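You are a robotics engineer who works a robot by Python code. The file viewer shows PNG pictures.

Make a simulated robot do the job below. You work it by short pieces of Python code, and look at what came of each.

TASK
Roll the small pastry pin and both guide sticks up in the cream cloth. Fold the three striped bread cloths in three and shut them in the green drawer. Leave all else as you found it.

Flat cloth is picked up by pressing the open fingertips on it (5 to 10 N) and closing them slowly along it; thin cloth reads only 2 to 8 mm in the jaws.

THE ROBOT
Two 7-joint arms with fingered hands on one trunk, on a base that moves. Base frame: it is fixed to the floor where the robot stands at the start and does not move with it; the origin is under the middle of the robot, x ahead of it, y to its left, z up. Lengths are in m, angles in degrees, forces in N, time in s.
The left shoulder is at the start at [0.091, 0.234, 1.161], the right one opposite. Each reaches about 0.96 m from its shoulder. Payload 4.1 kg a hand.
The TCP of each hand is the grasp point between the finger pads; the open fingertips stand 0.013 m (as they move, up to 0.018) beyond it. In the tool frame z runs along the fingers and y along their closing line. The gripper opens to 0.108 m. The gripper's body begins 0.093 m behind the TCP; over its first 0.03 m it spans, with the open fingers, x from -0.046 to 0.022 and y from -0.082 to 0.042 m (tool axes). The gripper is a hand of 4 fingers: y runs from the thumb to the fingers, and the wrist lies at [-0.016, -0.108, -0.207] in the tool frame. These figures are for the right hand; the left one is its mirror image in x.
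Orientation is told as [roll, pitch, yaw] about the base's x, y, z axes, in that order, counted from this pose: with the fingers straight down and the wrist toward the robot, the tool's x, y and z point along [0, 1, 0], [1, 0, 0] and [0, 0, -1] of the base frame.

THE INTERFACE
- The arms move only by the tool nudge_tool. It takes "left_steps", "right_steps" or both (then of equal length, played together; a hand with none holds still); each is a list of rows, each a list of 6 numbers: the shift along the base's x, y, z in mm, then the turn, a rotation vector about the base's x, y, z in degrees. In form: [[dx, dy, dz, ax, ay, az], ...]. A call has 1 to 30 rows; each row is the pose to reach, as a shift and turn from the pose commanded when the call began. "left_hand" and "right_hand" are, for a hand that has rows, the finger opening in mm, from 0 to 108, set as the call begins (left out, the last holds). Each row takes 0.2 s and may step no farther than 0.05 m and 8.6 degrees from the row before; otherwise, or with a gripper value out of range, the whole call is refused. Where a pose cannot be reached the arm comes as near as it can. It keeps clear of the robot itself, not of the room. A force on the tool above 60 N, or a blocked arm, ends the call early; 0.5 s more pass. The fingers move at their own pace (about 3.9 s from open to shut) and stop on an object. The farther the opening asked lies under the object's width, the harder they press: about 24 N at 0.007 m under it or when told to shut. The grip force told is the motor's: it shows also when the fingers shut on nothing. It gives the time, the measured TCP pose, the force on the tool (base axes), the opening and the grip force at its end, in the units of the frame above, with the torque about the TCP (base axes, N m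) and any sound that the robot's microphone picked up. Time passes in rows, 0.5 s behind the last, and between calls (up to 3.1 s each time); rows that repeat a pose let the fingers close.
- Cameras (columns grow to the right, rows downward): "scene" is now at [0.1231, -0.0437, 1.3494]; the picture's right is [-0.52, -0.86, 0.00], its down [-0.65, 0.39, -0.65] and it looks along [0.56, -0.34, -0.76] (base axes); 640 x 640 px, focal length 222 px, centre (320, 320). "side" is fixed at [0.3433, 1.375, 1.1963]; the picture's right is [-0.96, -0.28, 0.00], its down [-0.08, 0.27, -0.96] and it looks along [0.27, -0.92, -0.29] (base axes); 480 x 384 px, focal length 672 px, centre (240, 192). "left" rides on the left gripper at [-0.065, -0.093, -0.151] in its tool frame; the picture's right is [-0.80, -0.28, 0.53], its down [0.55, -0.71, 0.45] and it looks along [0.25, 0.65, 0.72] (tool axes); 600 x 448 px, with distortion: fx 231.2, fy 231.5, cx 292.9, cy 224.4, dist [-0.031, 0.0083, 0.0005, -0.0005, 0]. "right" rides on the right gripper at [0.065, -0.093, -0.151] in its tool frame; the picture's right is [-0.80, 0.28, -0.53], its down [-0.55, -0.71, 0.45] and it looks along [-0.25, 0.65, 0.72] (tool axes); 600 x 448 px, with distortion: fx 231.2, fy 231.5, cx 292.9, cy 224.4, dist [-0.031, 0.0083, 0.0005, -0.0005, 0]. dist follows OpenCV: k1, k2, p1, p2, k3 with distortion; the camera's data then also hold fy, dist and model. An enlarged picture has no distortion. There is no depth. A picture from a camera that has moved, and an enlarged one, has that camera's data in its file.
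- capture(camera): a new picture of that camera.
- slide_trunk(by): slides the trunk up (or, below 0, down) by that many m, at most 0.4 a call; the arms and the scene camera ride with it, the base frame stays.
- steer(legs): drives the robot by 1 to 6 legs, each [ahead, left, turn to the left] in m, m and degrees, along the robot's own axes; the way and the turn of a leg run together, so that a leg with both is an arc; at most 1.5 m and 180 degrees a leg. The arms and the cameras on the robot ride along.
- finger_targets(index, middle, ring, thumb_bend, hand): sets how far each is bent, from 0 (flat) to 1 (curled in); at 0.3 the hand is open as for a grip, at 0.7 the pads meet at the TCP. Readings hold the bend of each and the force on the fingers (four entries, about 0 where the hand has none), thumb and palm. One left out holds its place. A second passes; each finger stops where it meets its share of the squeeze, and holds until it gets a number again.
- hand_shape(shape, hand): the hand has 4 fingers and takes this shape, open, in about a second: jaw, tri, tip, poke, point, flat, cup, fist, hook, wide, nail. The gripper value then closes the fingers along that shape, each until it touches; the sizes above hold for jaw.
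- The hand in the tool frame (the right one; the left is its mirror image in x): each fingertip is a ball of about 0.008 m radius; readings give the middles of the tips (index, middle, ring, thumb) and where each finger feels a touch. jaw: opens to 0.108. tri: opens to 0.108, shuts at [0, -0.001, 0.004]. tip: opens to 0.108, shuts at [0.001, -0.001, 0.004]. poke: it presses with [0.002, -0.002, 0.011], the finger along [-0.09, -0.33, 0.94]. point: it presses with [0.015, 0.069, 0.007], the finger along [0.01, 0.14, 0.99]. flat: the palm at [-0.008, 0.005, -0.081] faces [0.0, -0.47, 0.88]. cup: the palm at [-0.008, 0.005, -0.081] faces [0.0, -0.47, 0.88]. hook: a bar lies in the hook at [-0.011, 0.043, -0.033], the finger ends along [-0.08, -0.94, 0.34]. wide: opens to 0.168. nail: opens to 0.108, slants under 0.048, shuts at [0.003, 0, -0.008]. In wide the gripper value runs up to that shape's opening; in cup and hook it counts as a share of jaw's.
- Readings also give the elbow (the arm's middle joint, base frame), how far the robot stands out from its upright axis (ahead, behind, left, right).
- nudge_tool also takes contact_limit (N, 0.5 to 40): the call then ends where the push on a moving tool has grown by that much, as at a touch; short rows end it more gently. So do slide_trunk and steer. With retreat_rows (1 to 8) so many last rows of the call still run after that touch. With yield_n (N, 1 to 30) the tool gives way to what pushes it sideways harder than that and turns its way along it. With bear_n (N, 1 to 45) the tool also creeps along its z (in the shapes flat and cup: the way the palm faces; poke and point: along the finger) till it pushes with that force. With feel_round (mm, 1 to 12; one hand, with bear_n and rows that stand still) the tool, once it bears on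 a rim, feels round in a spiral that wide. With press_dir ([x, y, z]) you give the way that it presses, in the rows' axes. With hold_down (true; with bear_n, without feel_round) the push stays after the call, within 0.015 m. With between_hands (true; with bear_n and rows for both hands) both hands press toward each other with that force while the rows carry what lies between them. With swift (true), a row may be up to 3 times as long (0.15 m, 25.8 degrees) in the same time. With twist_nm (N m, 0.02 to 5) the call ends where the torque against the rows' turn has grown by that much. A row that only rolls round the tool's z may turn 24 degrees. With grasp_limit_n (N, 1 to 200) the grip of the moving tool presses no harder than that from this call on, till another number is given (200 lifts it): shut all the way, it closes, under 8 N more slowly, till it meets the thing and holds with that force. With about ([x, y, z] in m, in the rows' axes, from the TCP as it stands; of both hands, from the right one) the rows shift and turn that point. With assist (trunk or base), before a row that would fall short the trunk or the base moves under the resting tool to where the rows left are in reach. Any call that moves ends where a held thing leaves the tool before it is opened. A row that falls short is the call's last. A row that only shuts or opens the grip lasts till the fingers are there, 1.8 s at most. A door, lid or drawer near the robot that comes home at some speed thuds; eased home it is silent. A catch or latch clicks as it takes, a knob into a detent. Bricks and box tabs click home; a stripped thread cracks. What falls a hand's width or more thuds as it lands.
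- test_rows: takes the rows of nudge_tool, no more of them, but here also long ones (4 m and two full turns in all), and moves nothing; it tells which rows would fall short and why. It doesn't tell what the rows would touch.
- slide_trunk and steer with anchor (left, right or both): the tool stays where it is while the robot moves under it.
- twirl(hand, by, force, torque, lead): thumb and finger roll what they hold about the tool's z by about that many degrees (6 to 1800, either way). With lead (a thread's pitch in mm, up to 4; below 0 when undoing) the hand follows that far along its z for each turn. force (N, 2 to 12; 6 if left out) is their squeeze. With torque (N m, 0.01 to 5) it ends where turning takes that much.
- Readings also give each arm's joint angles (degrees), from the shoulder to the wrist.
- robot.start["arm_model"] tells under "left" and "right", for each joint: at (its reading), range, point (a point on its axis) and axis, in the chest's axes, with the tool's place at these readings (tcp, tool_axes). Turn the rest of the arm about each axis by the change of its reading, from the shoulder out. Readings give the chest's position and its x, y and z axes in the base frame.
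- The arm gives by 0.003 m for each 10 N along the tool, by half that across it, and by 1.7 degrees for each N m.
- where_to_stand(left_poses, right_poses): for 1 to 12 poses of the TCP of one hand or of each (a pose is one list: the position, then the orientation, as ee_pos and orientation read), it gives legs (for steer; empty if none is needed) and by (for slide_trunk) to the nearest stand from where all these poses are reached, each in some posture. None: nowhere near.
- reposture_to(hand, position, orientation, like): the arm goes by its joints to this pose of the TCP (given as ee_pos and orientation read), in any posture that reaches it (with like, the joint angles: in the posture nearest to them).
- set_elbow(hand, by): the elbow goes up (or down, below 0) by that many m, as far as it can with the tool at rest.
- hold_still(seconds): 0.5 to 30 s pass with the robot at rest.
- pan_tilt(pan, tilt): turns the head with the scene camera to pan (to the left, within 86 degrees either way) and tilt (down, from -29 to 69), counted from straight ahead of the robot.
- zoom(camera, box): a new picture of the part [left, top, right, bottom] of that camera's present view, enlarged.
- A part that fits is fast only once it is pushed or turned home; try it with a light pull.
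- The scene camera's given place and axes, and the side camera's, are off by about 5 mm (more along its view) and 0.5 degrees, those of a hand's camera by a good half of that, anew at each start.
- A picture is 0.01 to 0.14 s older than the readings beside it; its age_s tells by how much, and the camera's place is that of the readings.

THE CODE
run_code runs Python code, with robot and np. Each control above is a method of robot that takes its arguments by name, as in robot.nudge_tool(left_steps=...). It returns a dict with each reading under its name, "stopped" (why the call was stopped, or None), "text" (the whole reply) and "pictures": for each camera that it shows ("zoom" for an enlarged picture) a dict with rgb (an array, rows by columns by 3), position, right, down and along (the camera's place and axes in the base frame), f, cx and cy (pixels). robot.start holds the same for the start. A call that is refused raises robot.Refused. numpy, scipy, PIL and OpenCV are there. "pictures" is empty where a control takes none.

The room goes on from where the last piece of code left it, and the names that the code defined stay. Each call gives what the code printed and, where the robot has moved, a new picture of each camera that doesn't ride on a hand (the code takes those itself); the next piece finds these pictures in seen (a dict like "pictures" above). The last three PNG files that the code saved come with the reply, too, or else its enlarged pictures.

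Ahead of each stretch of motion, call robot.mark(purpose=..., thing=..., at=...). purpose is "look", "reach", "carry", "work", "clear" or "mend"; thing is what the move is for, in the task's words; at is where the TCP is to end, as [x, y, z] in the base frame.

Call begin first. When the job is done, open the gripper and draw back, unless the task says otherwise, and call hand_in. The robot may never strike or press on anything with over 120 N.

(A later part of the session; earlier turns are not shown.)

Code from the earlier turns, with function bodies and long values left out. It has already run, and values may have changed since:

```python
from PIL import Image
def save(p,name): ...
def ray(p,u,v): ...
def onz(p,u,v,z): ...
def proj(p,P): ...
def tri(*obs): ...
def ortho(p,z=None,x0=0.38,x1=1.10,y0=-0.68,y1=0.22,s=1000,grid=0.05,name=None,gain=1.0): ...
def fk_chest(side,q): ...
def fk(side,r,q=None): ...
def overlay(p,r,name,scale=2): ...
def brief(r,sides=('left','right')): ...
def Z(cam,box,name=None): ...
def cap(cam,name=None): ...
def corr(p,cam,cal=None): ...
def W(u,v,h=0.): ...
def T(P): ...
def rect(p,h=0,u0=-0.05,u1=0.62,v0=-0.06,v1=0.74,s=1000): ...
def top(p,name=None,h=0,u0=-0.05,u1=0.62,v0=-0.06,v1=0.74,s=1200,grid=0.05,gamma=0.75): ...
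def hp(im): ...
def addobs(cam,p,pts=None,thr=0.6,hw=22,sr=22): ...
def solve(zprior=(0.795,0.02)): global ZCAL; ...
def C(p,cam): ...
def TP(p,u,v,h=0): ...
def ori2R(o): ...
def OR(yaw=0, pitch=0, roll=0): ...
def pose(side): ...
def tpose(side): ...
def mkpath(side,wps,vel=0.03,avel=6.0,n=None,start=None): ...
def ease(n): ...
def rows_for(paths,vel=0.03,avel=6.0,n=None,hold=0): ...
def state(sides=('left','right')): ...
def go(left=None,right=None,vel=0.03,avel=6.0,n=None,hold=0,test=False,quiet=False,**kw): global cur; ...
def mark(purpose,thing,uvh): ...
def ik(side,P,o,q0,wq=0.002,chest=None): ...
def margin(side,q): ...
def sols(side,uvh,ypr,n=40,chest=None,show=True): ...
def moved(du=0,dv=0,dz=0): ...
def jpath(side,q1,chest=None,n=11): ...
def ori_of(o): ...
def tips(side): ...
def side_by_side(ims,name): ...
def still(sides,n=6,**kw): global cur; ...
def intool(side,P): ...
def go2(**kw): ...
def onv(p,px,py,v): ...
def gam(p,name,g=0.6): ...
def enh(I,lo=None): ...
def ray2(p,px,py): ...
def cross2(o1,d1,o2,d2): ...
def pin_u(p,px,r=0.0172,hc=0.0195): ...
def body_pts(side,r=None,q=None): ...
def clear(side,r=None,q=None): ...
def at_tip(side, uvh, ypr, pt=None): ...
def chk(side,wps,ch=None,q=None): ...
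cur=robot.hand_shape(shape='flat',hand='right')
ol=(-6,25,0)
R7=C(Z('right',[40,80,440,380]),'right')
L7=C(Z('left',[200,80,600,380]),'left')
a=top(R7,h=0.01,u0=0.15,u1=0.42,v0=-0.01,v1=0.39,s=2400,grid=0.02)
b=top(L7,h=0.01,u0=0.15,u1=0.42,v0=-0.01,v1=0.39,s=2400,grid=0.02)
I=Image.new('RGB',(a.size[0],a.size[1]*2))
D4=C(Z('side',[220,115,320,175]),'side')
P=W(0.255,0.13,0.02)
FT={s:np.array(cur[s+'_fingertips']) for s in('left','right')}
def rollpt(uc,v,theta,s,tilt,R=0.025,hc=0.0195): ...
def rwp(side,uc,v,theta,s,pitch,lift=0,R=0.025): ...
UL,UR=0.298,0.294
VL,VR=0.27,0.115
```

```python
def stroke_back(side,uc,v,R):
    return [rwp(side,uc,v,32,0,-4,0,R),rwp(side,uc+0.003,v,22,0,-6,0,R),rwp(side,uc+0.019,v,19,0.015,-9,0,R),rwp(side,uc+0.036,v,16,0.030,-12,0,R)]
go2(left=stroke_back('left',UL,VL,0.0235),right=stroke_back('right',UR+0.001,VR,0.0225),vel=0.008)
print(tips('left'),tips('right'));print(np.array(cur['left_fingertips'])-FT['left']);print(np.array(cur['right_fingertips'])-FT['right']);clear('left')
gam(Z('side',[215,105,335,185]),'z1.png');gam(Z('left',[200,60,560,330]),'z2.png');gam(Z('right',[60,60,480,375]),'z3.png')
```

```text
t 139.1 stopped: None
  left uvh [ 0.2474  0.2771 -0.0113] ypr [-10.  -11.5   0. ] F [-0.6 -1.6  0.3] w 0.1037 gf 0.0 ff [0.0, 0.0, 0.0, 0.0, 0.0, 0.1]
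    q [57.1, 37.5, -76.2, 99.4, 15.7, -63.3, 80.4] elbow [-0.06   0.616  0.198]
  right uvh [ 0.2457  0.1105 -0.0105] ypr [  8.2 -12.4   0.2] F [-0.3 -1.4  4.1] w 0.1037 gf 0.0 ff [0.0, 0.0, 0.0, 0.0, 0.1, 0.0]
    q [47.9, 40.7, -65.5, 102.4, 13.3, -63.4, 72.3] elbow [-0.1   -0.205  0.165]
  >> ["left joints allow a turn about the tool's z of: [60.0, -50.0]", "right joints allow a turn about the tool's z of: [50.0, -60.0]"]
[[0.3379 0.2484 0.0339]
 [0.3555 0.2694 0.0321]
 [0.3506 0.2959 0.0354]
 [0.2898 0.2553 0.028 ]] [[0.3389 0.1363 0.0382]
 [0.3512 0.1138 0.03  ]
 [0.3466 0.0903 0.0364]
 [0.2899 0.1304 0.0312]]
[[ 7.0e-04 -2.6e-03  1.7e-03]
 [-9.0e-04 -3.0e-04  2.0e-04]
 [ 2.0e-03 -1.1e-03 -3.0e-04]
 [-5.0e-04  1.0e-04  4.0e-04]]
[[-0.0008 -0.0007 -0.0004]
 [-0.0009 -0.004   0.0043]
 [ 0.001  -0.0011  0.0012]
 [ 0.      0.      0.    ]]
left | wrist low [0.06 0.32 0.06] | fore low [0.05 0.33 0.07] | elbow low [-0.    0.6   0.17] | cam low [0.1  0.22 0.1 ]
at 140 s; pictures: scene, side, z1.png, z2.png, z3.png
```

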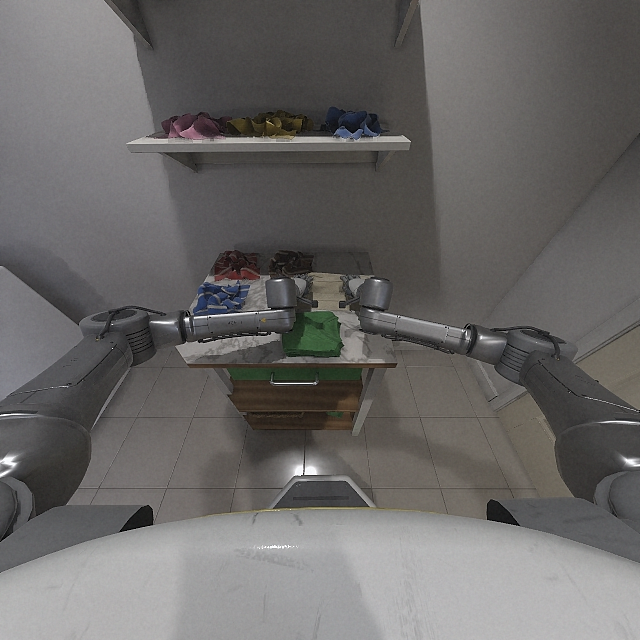

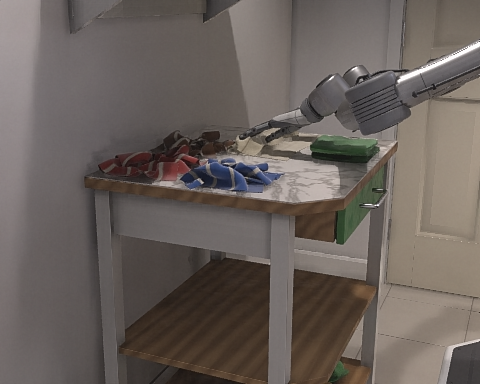

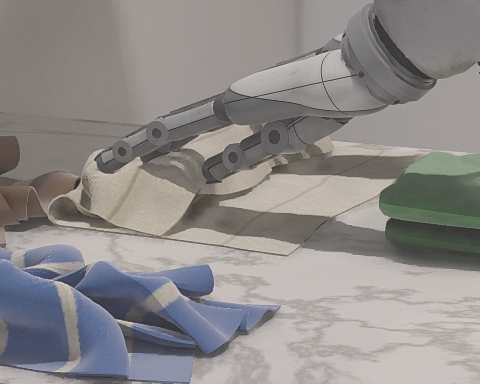

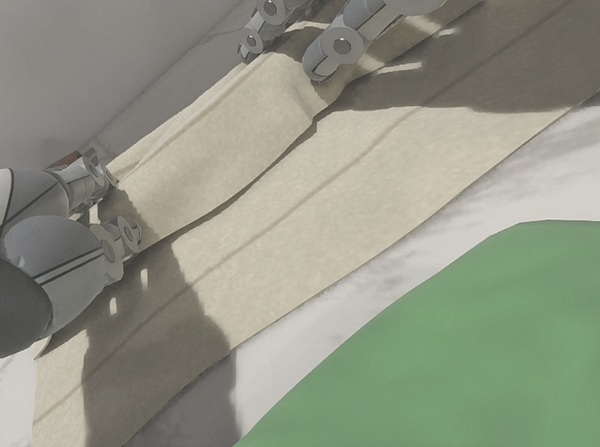

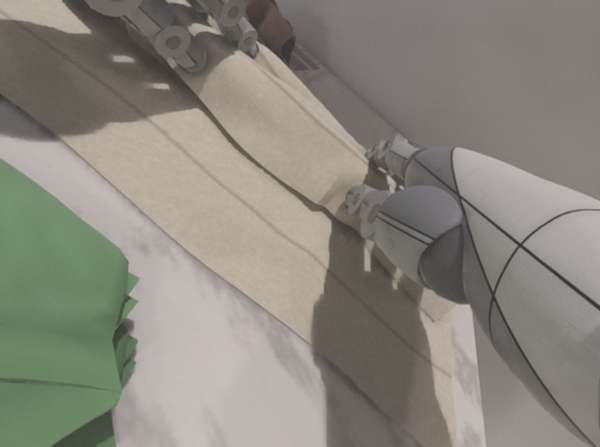

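```python
A5=C(Z('scene',[280,262,380,342]),'scene');gam(A5,'z3.png')
L7=C(Z('left',[200,40,600,340]),'left');R7=C(Z('right',[60,0,480,375]),'right')
print(T(L7['position']),T(R7['position']),T(A5['position']))
a=top(R7,h=0.01,u0=0.18,u1=0.42,v0=-0.01,v1=0.39,s=2400,grid=0.02);b=top(A5,h=0.01,u0=0.18,u1=0.42,v0=-0.01,v1=0.39,s=2400,grid=0.02)
I=Image.new('RGB',(a.size[0],a.size[1]*2));I.paste(a,(0,0));I.paste(b,(0,a.size[1]));I.save('o1.png')
D4=C(Z('side',[220,120,290,176]),'side');gam(D4,'z1.png')
```

```text
[0.12034547 0.23464732 0.11621927] [0.11652289 0.15661479 0.11819023] [-0.32724067  0.22305768  0.54939155]
at 140 s; pictures: z3.png, o1.png, z1.png
```

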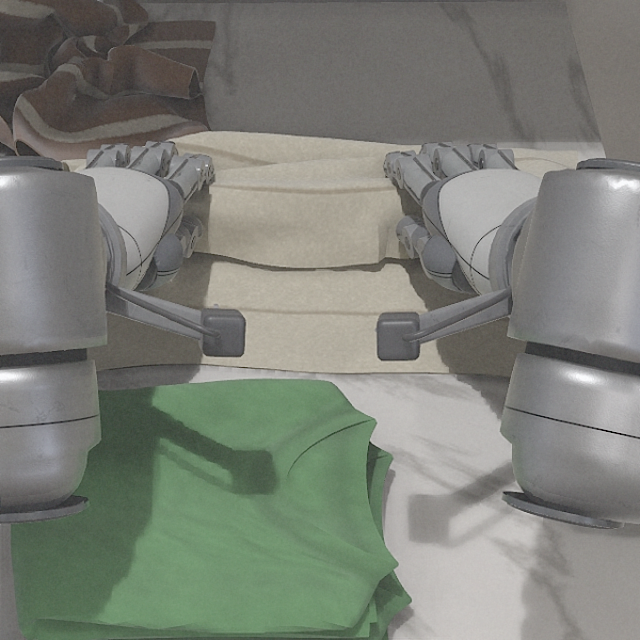

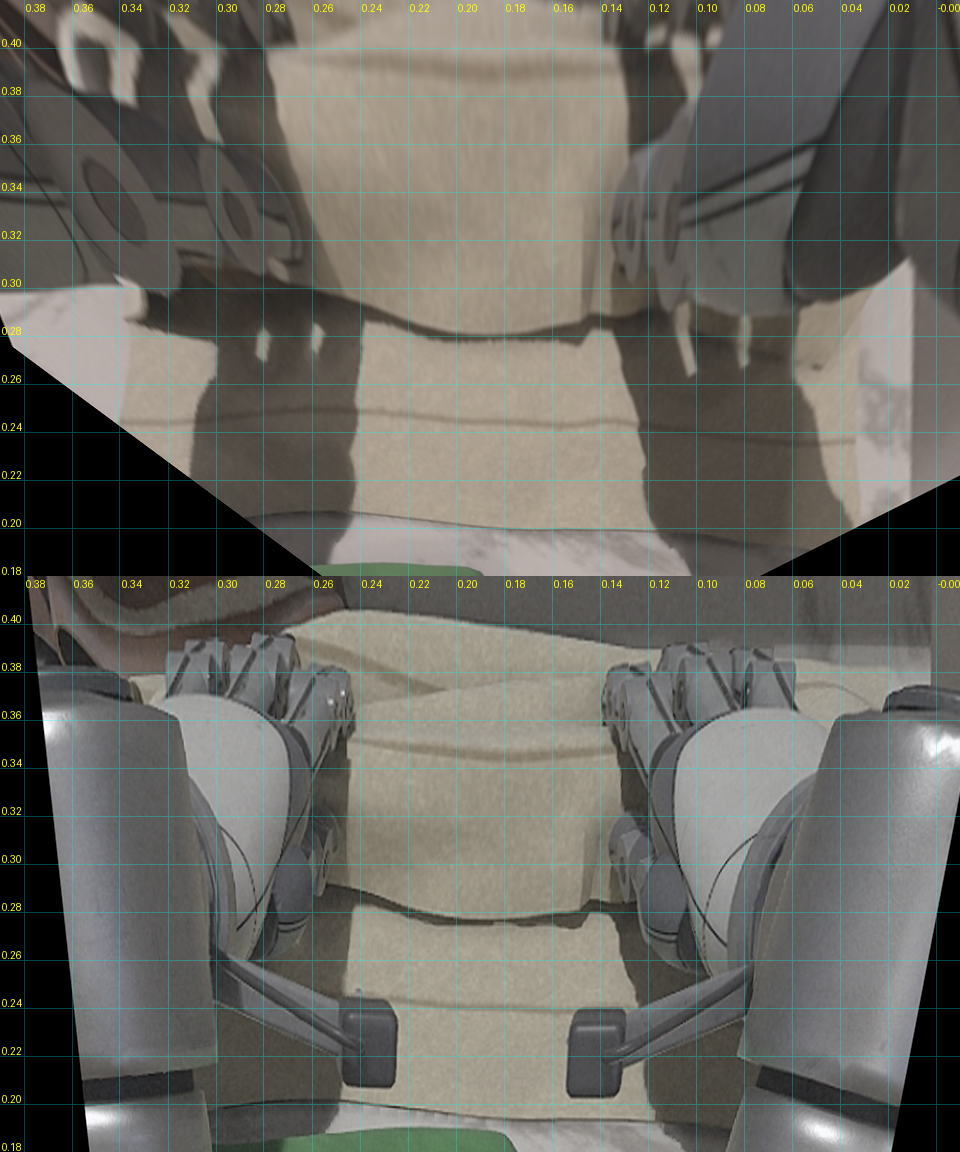

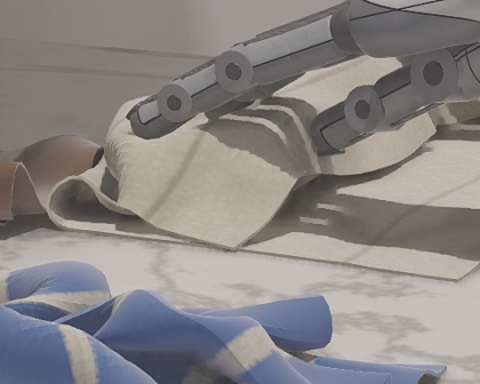

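```python
mark('mend','cream cloth',(0.27,0.27,0.05))
go2(left=[(0.243,0.277,0.015),(0.24,0.275,0.065,-8,-14,0)],right=[(0.241,0.11,0.015),(0.24,0.105,0.065,6,-14,0)],vel=0.02)
cur=robot.hand_shape(shape='jaw',hand='right');cur=robot.hand_shape(shape='jaw',hand='left')
go2(left=[(0.262,0.275,0.06,-8,-18,0)],right=[(0.258,0.105,0.06,6,-18,0)],n=8,left_hand=24,right_hand=24)
print(tips('left'),tips('right'))
A5=C(Z('scene',[280,262,380,342]),'scene');gam(A5,'z3.png')
L7=C(Z('left',[200,100,600,400]),'left');R7=C(Z('right',[0,100,400,400]),'right')
print(T(L7['position']),T(R7['position']),T(A5['position']))
a=top(R7,h=0.01,u0=0.18,u1=0.42,v0=-0.01,v1=0.39,s=2400,grid=0.02);b=top(A5,h=0.01,u0=0.18,u1=0.42,v0=-0.01,v1=0.39,s=2400,grid=0.02)
I=Image.new('RGB',(a.size[0],a.size[1]*2));I.paste(a,(0,0));I.paste(b,(0,a.size[1]));I.save('o1.png')
D4=C(Z('side',[220,120,290,176]),'side');gam(D4,'z1.png')
```

```text
t 141.5 stopped: None
  left uvh [0.2405 0.2747 0.0647] ypr [ -8.2 -14.    0.3] F [ 0.4 -1.2 -0.6] w 0.1037 gf 0.1 ff [0.0, 0.1, 0.0, 0.0, 0.0, 0.1]
    q [62.0, 40.5, -74.2, 107.9, 18.9, -71.5, 82.1] elbow [-0.049  0.625  0.237]
  right uvh [0.2402 0.1044 0.0629] ypr [  5.8 -13.3  -0.3] F [-0.6 -2.4 -0.8] w 0.0 gf 0.1 ff [0.0, 0.0, 0.0, 0.0, 0.1, 0.0]
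    q [52.2, 43.9, -62.7, 110.4, 18.2, -72.8, 72.9] elbow [-0.088 -0.216  0.2  ]
  >> ["left joints allow a turn about the tool's z of: [60.0, -50.0]", "right joints allow a turn about the tool's z of: [40.0, -230.0]"]
t 145.4 stopped: None
  left uvh [0.2625 0.2746 0.0604] ypr [ -7.7 -18.2  -0.3] F [-0.8 -0.3 -0.6] w 0.0246 gf 0.2 ff [0.0, 0.0, 0.0, 0.0, 0.1, 0.0]
    q [60.3, 39.3, -73.9, 103.9, 13.0, -67.8, 83.3] elbow [-0.052  0.621  0.223]
  right uvh [0.2579 0.1051 0.0607] ypr [  6. -18.  -0.] F [-1.5 -1.1 -0.7] w 0.0252 gf 0.2 ff [0.1, 0.1, 0.1, 0.0, 0.0, 0.0]
    q [50.7, 42.9, -62.5, 107.5, 12.0, -68.4, 73.8] elbow [-0.091 -0.212  0.188]
  >> ["left joints allow a turn about the tool's z of: [70.0, -50.0]", "right joints allow a turn about the tool's z of: [40.0, -60.0]"]
[[0.279  0.2637 0.0625]
 [0.2821 0.2824 0.0628]
 [0.2851 0.2988 0.0665]
 [0.2471 0.2764 0.0531]] [[0.2764 0.1165 0.063 ]
 [0.2783 0.0977 0.0627]
 [0.2807 0.0809 0.0655]
 [0.239  0.1018 0.0511]]
[0.12294782 0.22994269 0.1736216 ] [0.11825178 0.15551278 0.17718808] [-0.32681311  0.22279901  0.54919181]
at 145 s; pictures: scene, side, z3.png, o1.png, z1.png
```

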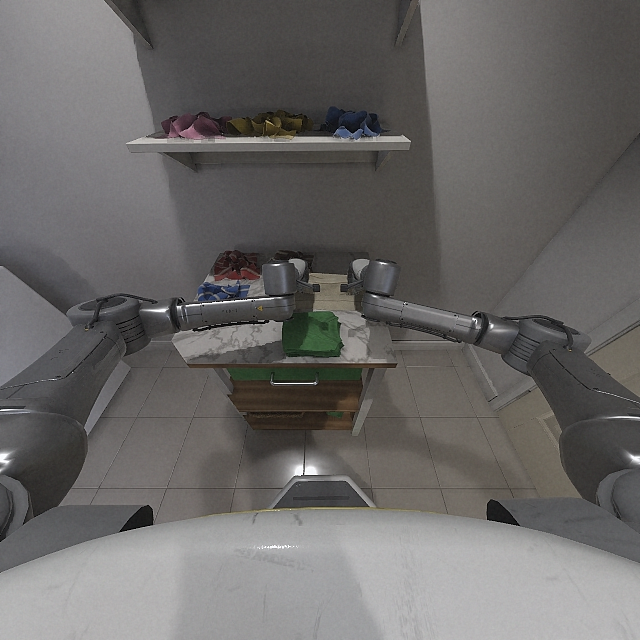

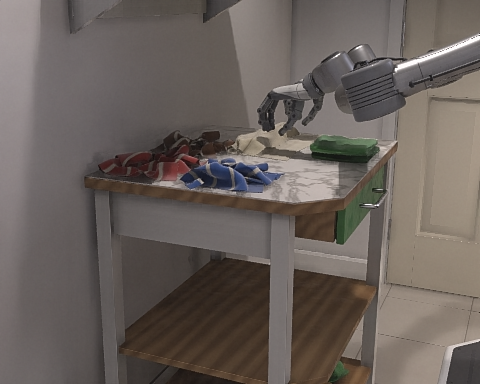

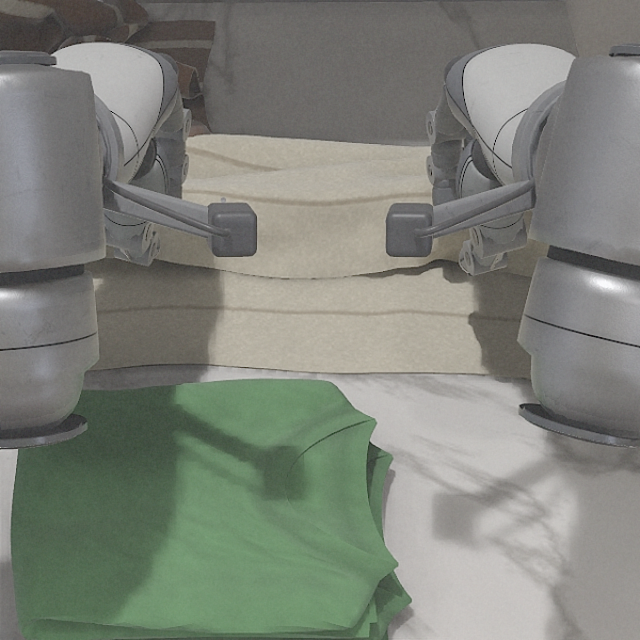

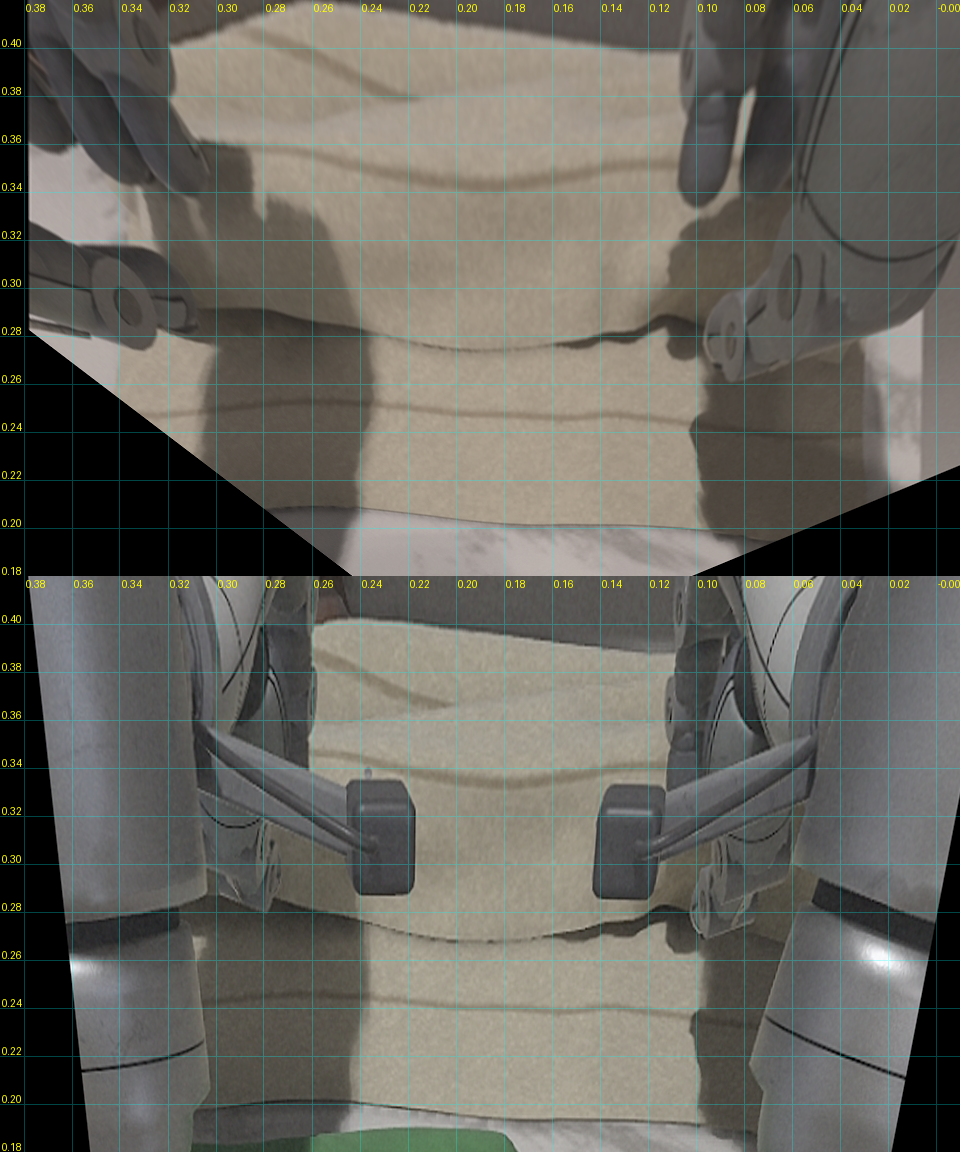

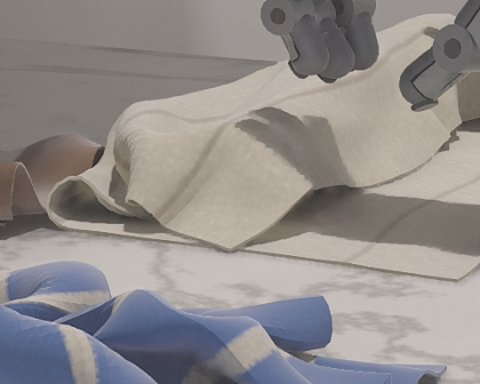

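```python
def thumb_at(side,uvh,w,yaw,pitch):
    return at_tip(side,uvh,(yaw,pitch,0),(0.0,-(w/2+0.0075),0.003))
TL=(0.250,0.277,0.0105);TR=(0.247,0.103,0.0105)
mark('work','cream cloth',thumb_at('right',TR,0.068,6,-8))
go2(left=[thumb_at('left',(TL[0],TL[1],0.012),0.024,-7,-18)],right=[thumb_at('right',(TR[0],TR[1],0.012),0.024,6,-18)],vel=0.012)
still(['left','right'],n=3,bear_n=5);print(tips('left'),tips('right'))
clear('left')
gam(Z('side',[220,120,290,176]),'z0.png')
hl=tips('left')[3];hr=tips('right')[3]
def lin_rows(side,w,n):
    p0,o0=pose(side);P=W(*w[:3]);rv=(OR(*w[3:])*o0.inv()).as_rotvec()
    return [np.r_[(P-p0)*1000*(i+1)/n,np.degrees(rv)*(i+1)/n].round(2).tolist() for i in range(n)]
cur=robot.nudge_tool(left_steps=lin_rows('left',thumb_at('left',hl,0.068,-7,-8),8),right_steps=lin_rows('right',thumb_at('right',hr,0.068,6,-8),8),left_hand=68,right_hand=68,bear_n=5);state()
print(tips('left'),tips('right'))
gam(Z('side',[220,120,290,176]),'z1.png');side_by_side([Image.open('z0.png'),Image.open('z1.png')],'z1.png')
A5=C(Z('scene',[280,255,380,335]),'scene');gam(A5,'z3.png');gam(Z('left',[200,100,600,400]),'z2.png')
```

```text
t 146.8 stopped: None
  left uvh [0.2676 0.275  0.0219] ypr [ -7.4 -18.1   0.3] F [-1.4 -1.8  1.9] w 0.0244 gf 0.1 ff [0.0, 0.0, 0.0, 0.1, 0.0, 0.1]
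    q [58.1, 37.2, -75.8, 99.3, 9.3, -65.1, 84.6] elbow [-0.056  0.612  0.205]
  right uvh [0.264  0.1053 0.0211] ypr [  6.1 -18.   -0. ] F [ 1.2 -1.4  3.4] w 0.0254 gf 0.1 ff [0.0, 0.1, 0.1, 0.1, 0.1, 0.1]
    q [47.9, 40.7, -63.4, 102.6, 8.1, -64.2, 74.2] elbow [-0.1   -0.205  0.167]
  >> ["left joints allow a turn about the tool's z of: [360.0, -50.0]", "right joints allow a turn about the tool's z of: [40.0, -60.0]"]
t 147.7 stopped: None
  left uvh [0.2673 0.2748 0.0201] ypr [ -7.4 -18.1   0.2] F [-1.8 -1.5  2.1] w 0.0237 gf 0.0 ff [0.0, 0.0, 0.1, 0.0, 0.1, 0.1]
    q [58.0, 37.1, -75.8, 99.0, 9.2, -64.9, 84.6] elbow [-0.057  0.611  0.203]
  right uvh [0.2644 0.105  0.0214] ypr [  6. -18.  -0.] F [ 0.7 -0.9  4.8] w 0.0237 gf 0.1 ff [0.0, 0.0, 0.0, 0.0, 0.2, 0.1]
    q [47.9, 40.7, -63.4, 102.5, 8.2, -64.1, 74.2] elbow [-0.099 -0.204  0.167]
[[0.2851 0.2626 0.0218]
 [0.2892 0.281  0.0219]
 [0.2897 0.2991 0.0264]
 [0.2499 0.2777 0.0111]] [[0.2829 0.1164 0.0237]
 [0.2854 0.0971 0.0242]
 [0.2871 0.0807 0.0262]
 [0.2477 0.1025 0.0129]]
left | wrist low [0.08 0.31 0.07] | fore low [0.06 0.32 0.08] | elbow low [-0.02  0.6   0.14] | cam low [0.11 0.21 0.11]
t 150.0 stopped: None
  left uvh [0.2906 0.2732 0.0193] ypr [-6.5 -8.1 -0.2] F [-1.6 -1.6  0.2] w 0.0657 gf 0.1 ff [0.0, 0.0, 0.0, 0.1, 0.0, 0.0]
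    q [63.3, 34.9, -74.6, 92.2, 26.2, -64.3, 77.1] elbow [-0.036  0.589  0.229]
  right uvh [0.288  0.1071 0.0211] ypr [ 6.1 -8.2  0.2] F [-0.1 -1.2 -1.7] w 0.0296 gf 1.9 ff [0.0, 0.0, 0.1, 0.0, 0.0, 0.0]
    q [54.5, 39.0, -63.2, 95.9, 24.7, -65.4, 67.0] elbow [-0.07  -0.184  0.196]
[[0.3307 0.2594 0.0203]
 [0.3346 0.2774 0.0203]
 [0.3352 0.2971 0.0249]
 [0.2502 0.2819 0.0105]] [[0.3059 0.1168 0.0198]
 [0.3108 0.0996 0.0193]
 [0.3072 0.0818 0.0226]
 [0.2662 0.1035 0.0158]]
at 151 s; pictures: scene, side, z1.png, z3.png, z2.png
```

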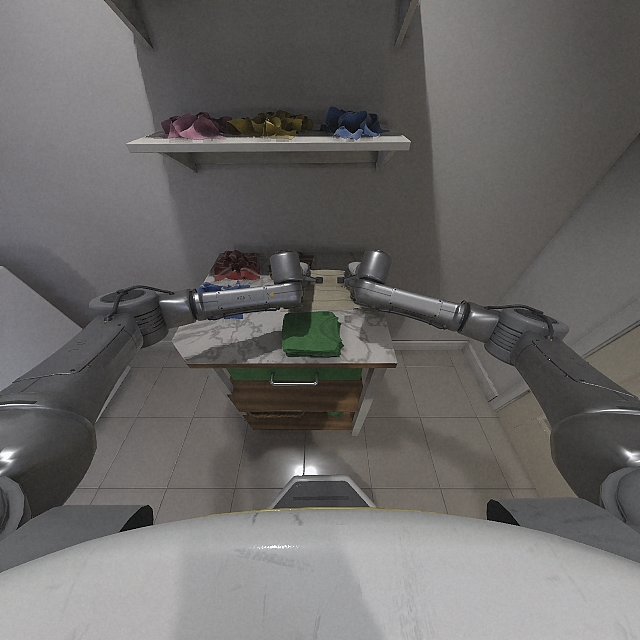

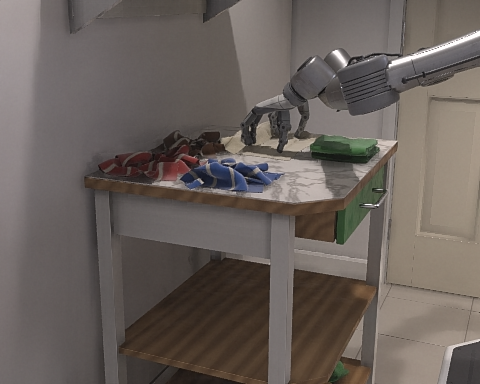

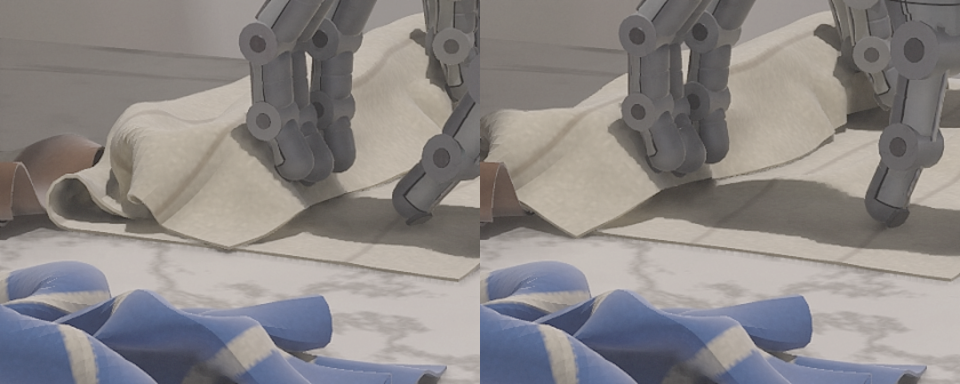

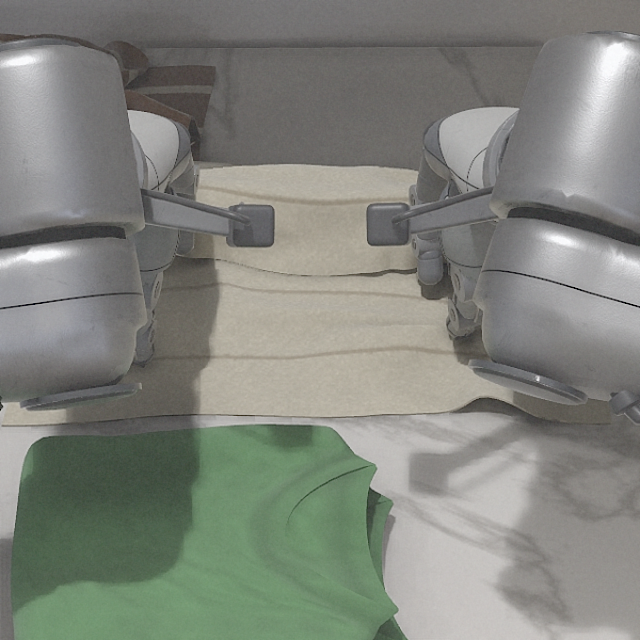

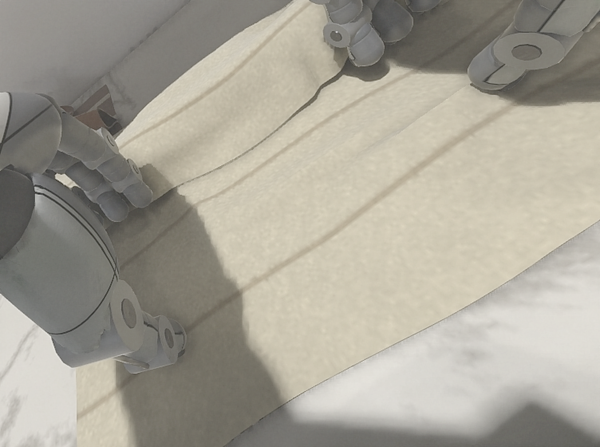

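```python
print(cur['text'][-400:])
print(cur['right_bend'],cur['right_fingertips'])
go2(right=[thumb_at('right',(0.266,0.104,0.0105),0.030,6,-13)],left=[tuple(tpose('left')[0]+[0,0,-0.001])+(-6.5,-8,0)],n=3)
print(tips('right'))
cur=robot.nudge_tool(right_steps=lin_rows('right',thumb_at('right',(0.266,0.104,0.0103),0.052,6,-10),4),right_hand=52);state()
print(tips('left'),tips('right'))
A5=C(Z('scene',[280,255,380,335]),'scene');gam(A5,'z3.png');gam(Z('left',[200,100,600,400]),'z2.png');gam(Z('side',[205,115,295,176]),'z1.png')
```

```text
llow a turn about the tool's z of: [50.0, -40.0]
right joints allow a turn about the tool's z of: [40.0, -120.0]
trunk travel left (down, up): [-0.652, 0.288]
robot x, y, heading: [0.0066, -0.2718, -5.8]
stands out: [0.82, 0.29, 0.43, 0.48]
chest position: [0.0123, -0.2729, 1.1442]
chest axes: [[0.995, -0.1002, -0.0048], [0.1002, 0.995, 0.0002], [0.0048, -0.0006, 1.0]]
head pan, tilt: [-0.1, 48.0]
[0.63, 0.61, 0.63, 0.57] [[0.0077, 0.0185, 0.004], [-0.0099, 0.0214, 0.0049], [-0.0272, 0.0165, 0.0008], [-0.0013, -0.0226, 0.0021]]
t 152.5 stopped: None
  left uvh [0.2898 0.2732 0.0189] ypr [-6.6 -8.   0.3] F [-0.4 -2.4  0.8] w 0.068 gf 0.0 ff [0.0, 0.1, 0.1, 0.0, 0.8, 0.0]
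    q [63.5, 34.6, -74.8, 91.8, 26.4, -64.5, 76.8] elbow [-0.036  0.587  0.229]
  right uvh [0.2863 0.1068 0.0232] ypr [  6.3 -12.4  -0.3] F [-1.4 -0.3  8. ] w 0.0674 gf 0.1 ff [0.0, 0.1, 0.0, 0.1, 5.7, 0.0]
    q [52.4, 39.1, -63.1, 97.2, 18.5, -64.3, 69.1] elbow [-0.079 -0.189  0.186]
  >> ["left joints allow a turn about the tool's z of: [50.0, -40.0]", "right joints allow a turn about the tool's z of: [40.0, -50.0]"]
[[0.3273 0.1203 0.0292]
 [0.329  0.1015 0.0281]
 [0.3301 0.0845 0.0325]
 [0.2478 0.0984 0.0119]]
t 153.8 stopped: None
  left uvh [0.29   0.2731 0.0188] ypr [-6.6 -7.9  0.3] F [-0.9 -2.   1.9] w 0.0685 gf 0.1 ff [0.1, 0.0, 0.0, 0.1, 1.7, 0.1]
    q [63.6, 34.6, -74.8, 91.7, 26.6, -64.5, 76.7] elbow [-0.035  0.587  0.229]
  right uvh [0.2983 0.1065 0.0184] ypr [ 5.9 -9.9  0.1] F [-3.3 -0.5  4.2] w 0.0456 gf 11.9 ff [0.0, 0.1, 0.0, 0.0, 0.6, 0.0]
    q [54.1, 38.0, -63.1, 93.4, 22.6, -63.5, 67.0] elbow [-0.07  -0.179  0.192]
[[0.3306 0.2608 0.0206]
 [0.3333 0.2784 0.0198]
 [0.3347 0.2969 0.0245]
 [0.2496 0.2819 0.0102]] [[0.3237 0.117  0.0193]
 [0.3286 0.0992 0.0203]
 [0.3305 0.083  0.0231]
 [0.2735 0.1013 0.0118]]
at 154 s; pictures: scene, side, z3.png, z2.png, z1.png
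```

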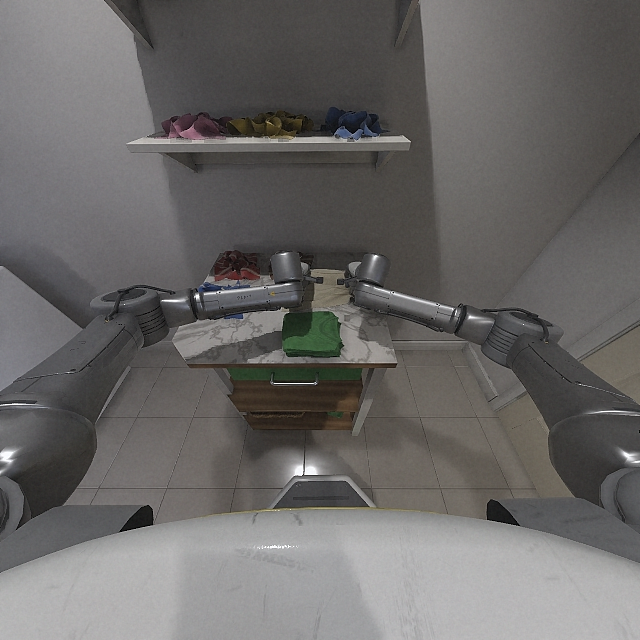

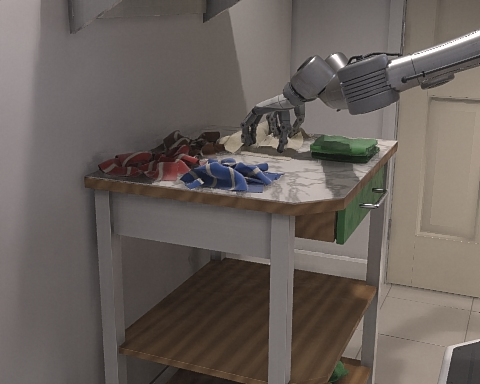

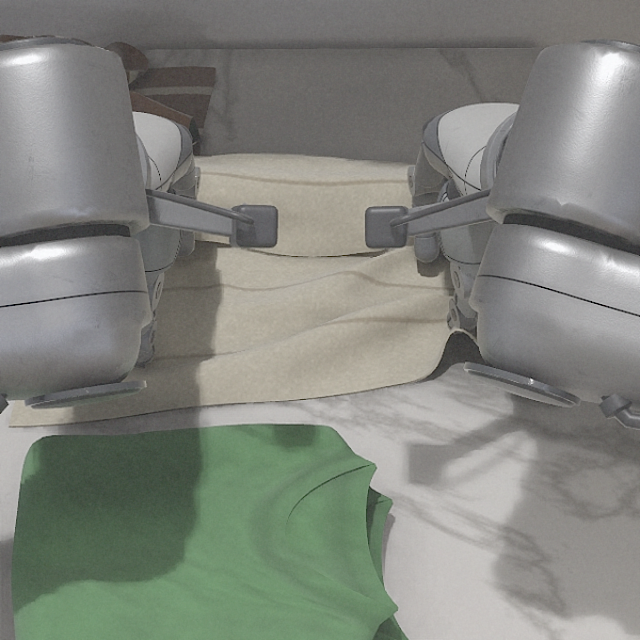

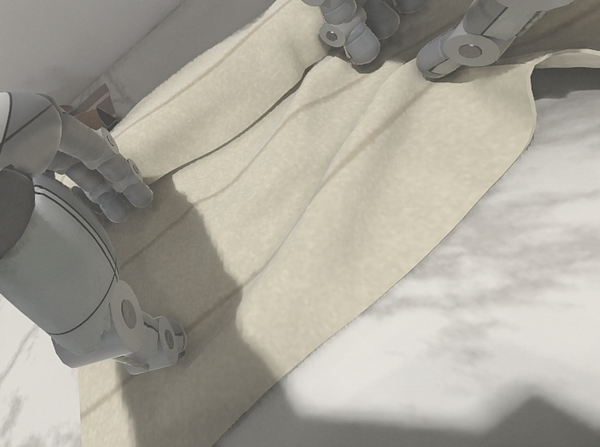

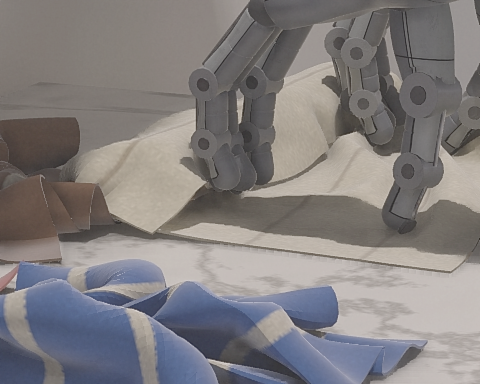

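```python
p,e=tpose('right')
mark('mend','cream cloth',(p[0]-0.032,p[1]-0.003,0.018))
go2(right=[(p[0]-0.034,p[1]-0.004,p[2]-0.001,6,-10,0)],vel=0.008)
print(tips('right'))
A5=C(Z('scene',[280,255,380,335]),'scene');gam(A5,'z3.png');gam(Z('left',[200,100,600,400]),'z2.png');gam(Z('side',[205,115,305,180]),'z1.png')
```

```text
t 156.1 stopped: stopped in row 4 (right hand): the held thing left the tool; the commanded pose is now the measured one
  right uvh [0.2804 0.1057 0.0217] ypr [  5.9 -10.3   0.2] F [1.7 1.9 4.9] w 0.0634 gf 0.1 ff [0.0, 0.0, 0.1, 0.1, 2.7, 0.0]
    q [52.4, 39.3, -62.5, 98.1, 20.9, -65.8, 68.4] elbow [-0.079 -0.19   0.186]
  >> ["right joints allow a turn about the tool's z of: [40.0, -60.0]", 'stopped in row 4 (right hand): the held thing left the tool; the commanded pose is now the measured one']
[[0.3124 0.1185 0.0235]
 [0.3153 0.099  0.0239]
 [0.3163 0.0822 0.0276]
 [0.2396 0.0966 0.0123]]
at 157 s; pictures: scene, side, z3.png, z2.png, z1.png
```

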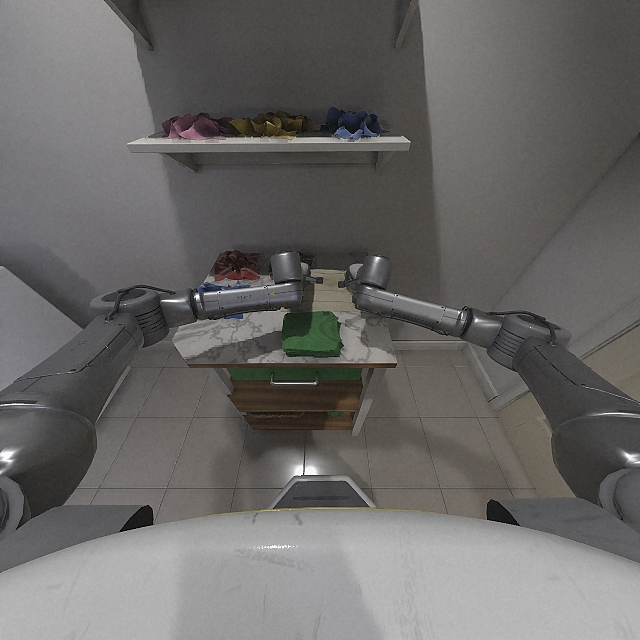

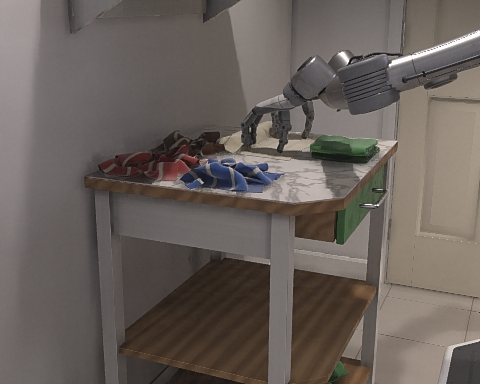

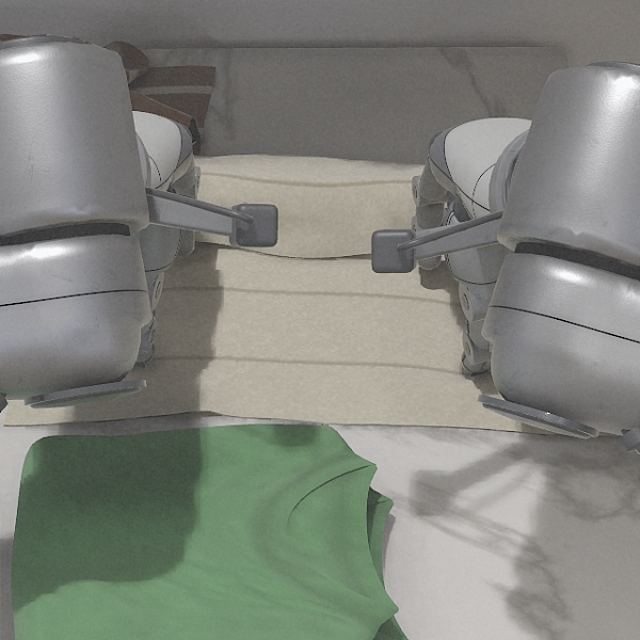

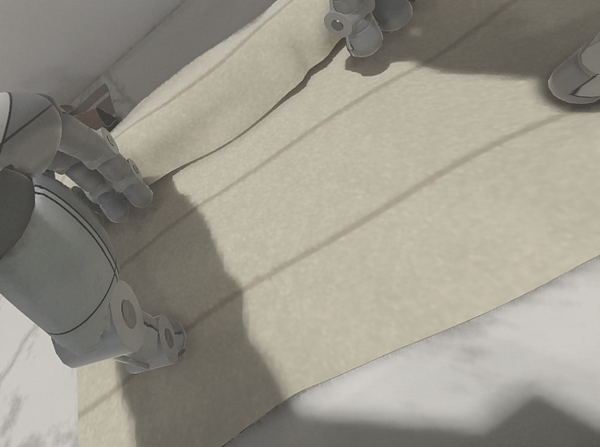

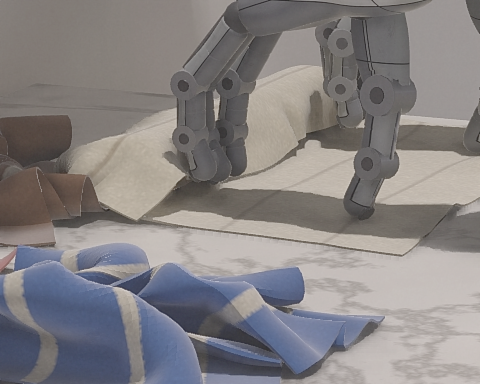

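```python
mark('reach','cream cloth',(0.25,0.27,0.065))
go2(left=[(0.282,0.273,0.035),(0.255,0.275,0.065,-9,-8,0)],right=[(0.274,0.105,0.035),(0.25,0.108,0.065,8,-8,0)],vel=0.02)
cur=robot.hand_shape(shape='flat',hand='right');cur=robot.hand_shape(shape='flat',hand='left')
A5=C(Z('scene',[280,255,380,335]),'scene')
L7=C(Z('left',[200,60,600,360]),'left');R7=C(Z('right',[0,60,400,360]),'right')
print(T(L7['position']),T(R7['position']),T(A5['position']))
a=top(R7,h=0.01,u0=0.22,u1=0.48,v0=-0.01,v1=0.39,s=2400,grid=0.02);b=top(A5,h=0.01,u0=0.22,u1=0.48,v0=-0.01,v1=0.39,s=2400,grid=0.02)
I=Image.new('RGB',(a.size[0],a.size[1]*2));I.paste(a,(0,0));I.paste(b,(0,a.size[1]));I.save('o1.png')
D4=C(Z('side',[195,112,295,176]),'side');gam(D4,'z1.png');gam(L7,'z2.png')
```

```text
t 158.6 stopped: None
  left uvh [0.255  0.2752 0.0654] ypr [-9.  -8.3  0.2] F [ 0.1 -2.2 -0.8] w 0.0672 gf 0.1 ff [0.1, 0.0, 0.0, 0.0, 0.0, 0.0]
    q [64.4, 39.5, -72.4, 103.5, 28.5, -70.3, 76.4] elbow [-0.04   0.614  0.249]
  right uvh [0.2491 0.1073 0.0623] ypr [ 8.  -8.6  0. ] F [ 1.8 -2.7 -1.1] w 0.0514 gf 0.1 ff [0.0, 0.0, 0.0, 0.0, 0.1, 0.0]
    q [53.8, 42.7, -60.4, 107.2, 26.0, -72.1, 67.0] elbow [-0.079 -0.207  0.205]
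  >> ["left joints allow a turn about the tool's z of: [150.0, -50.0]", "right joints allow a turn about the tool's z of: [40.0, -220.0]"]
[0.13601356 0.22857035 0.19883798] [0.12877117 0.1555303  0.19867049] [-0.32662422  0.22291825  0.54969182]
at 160 s; pictures: scene, side, o1.png, z1.png, z2.png
```

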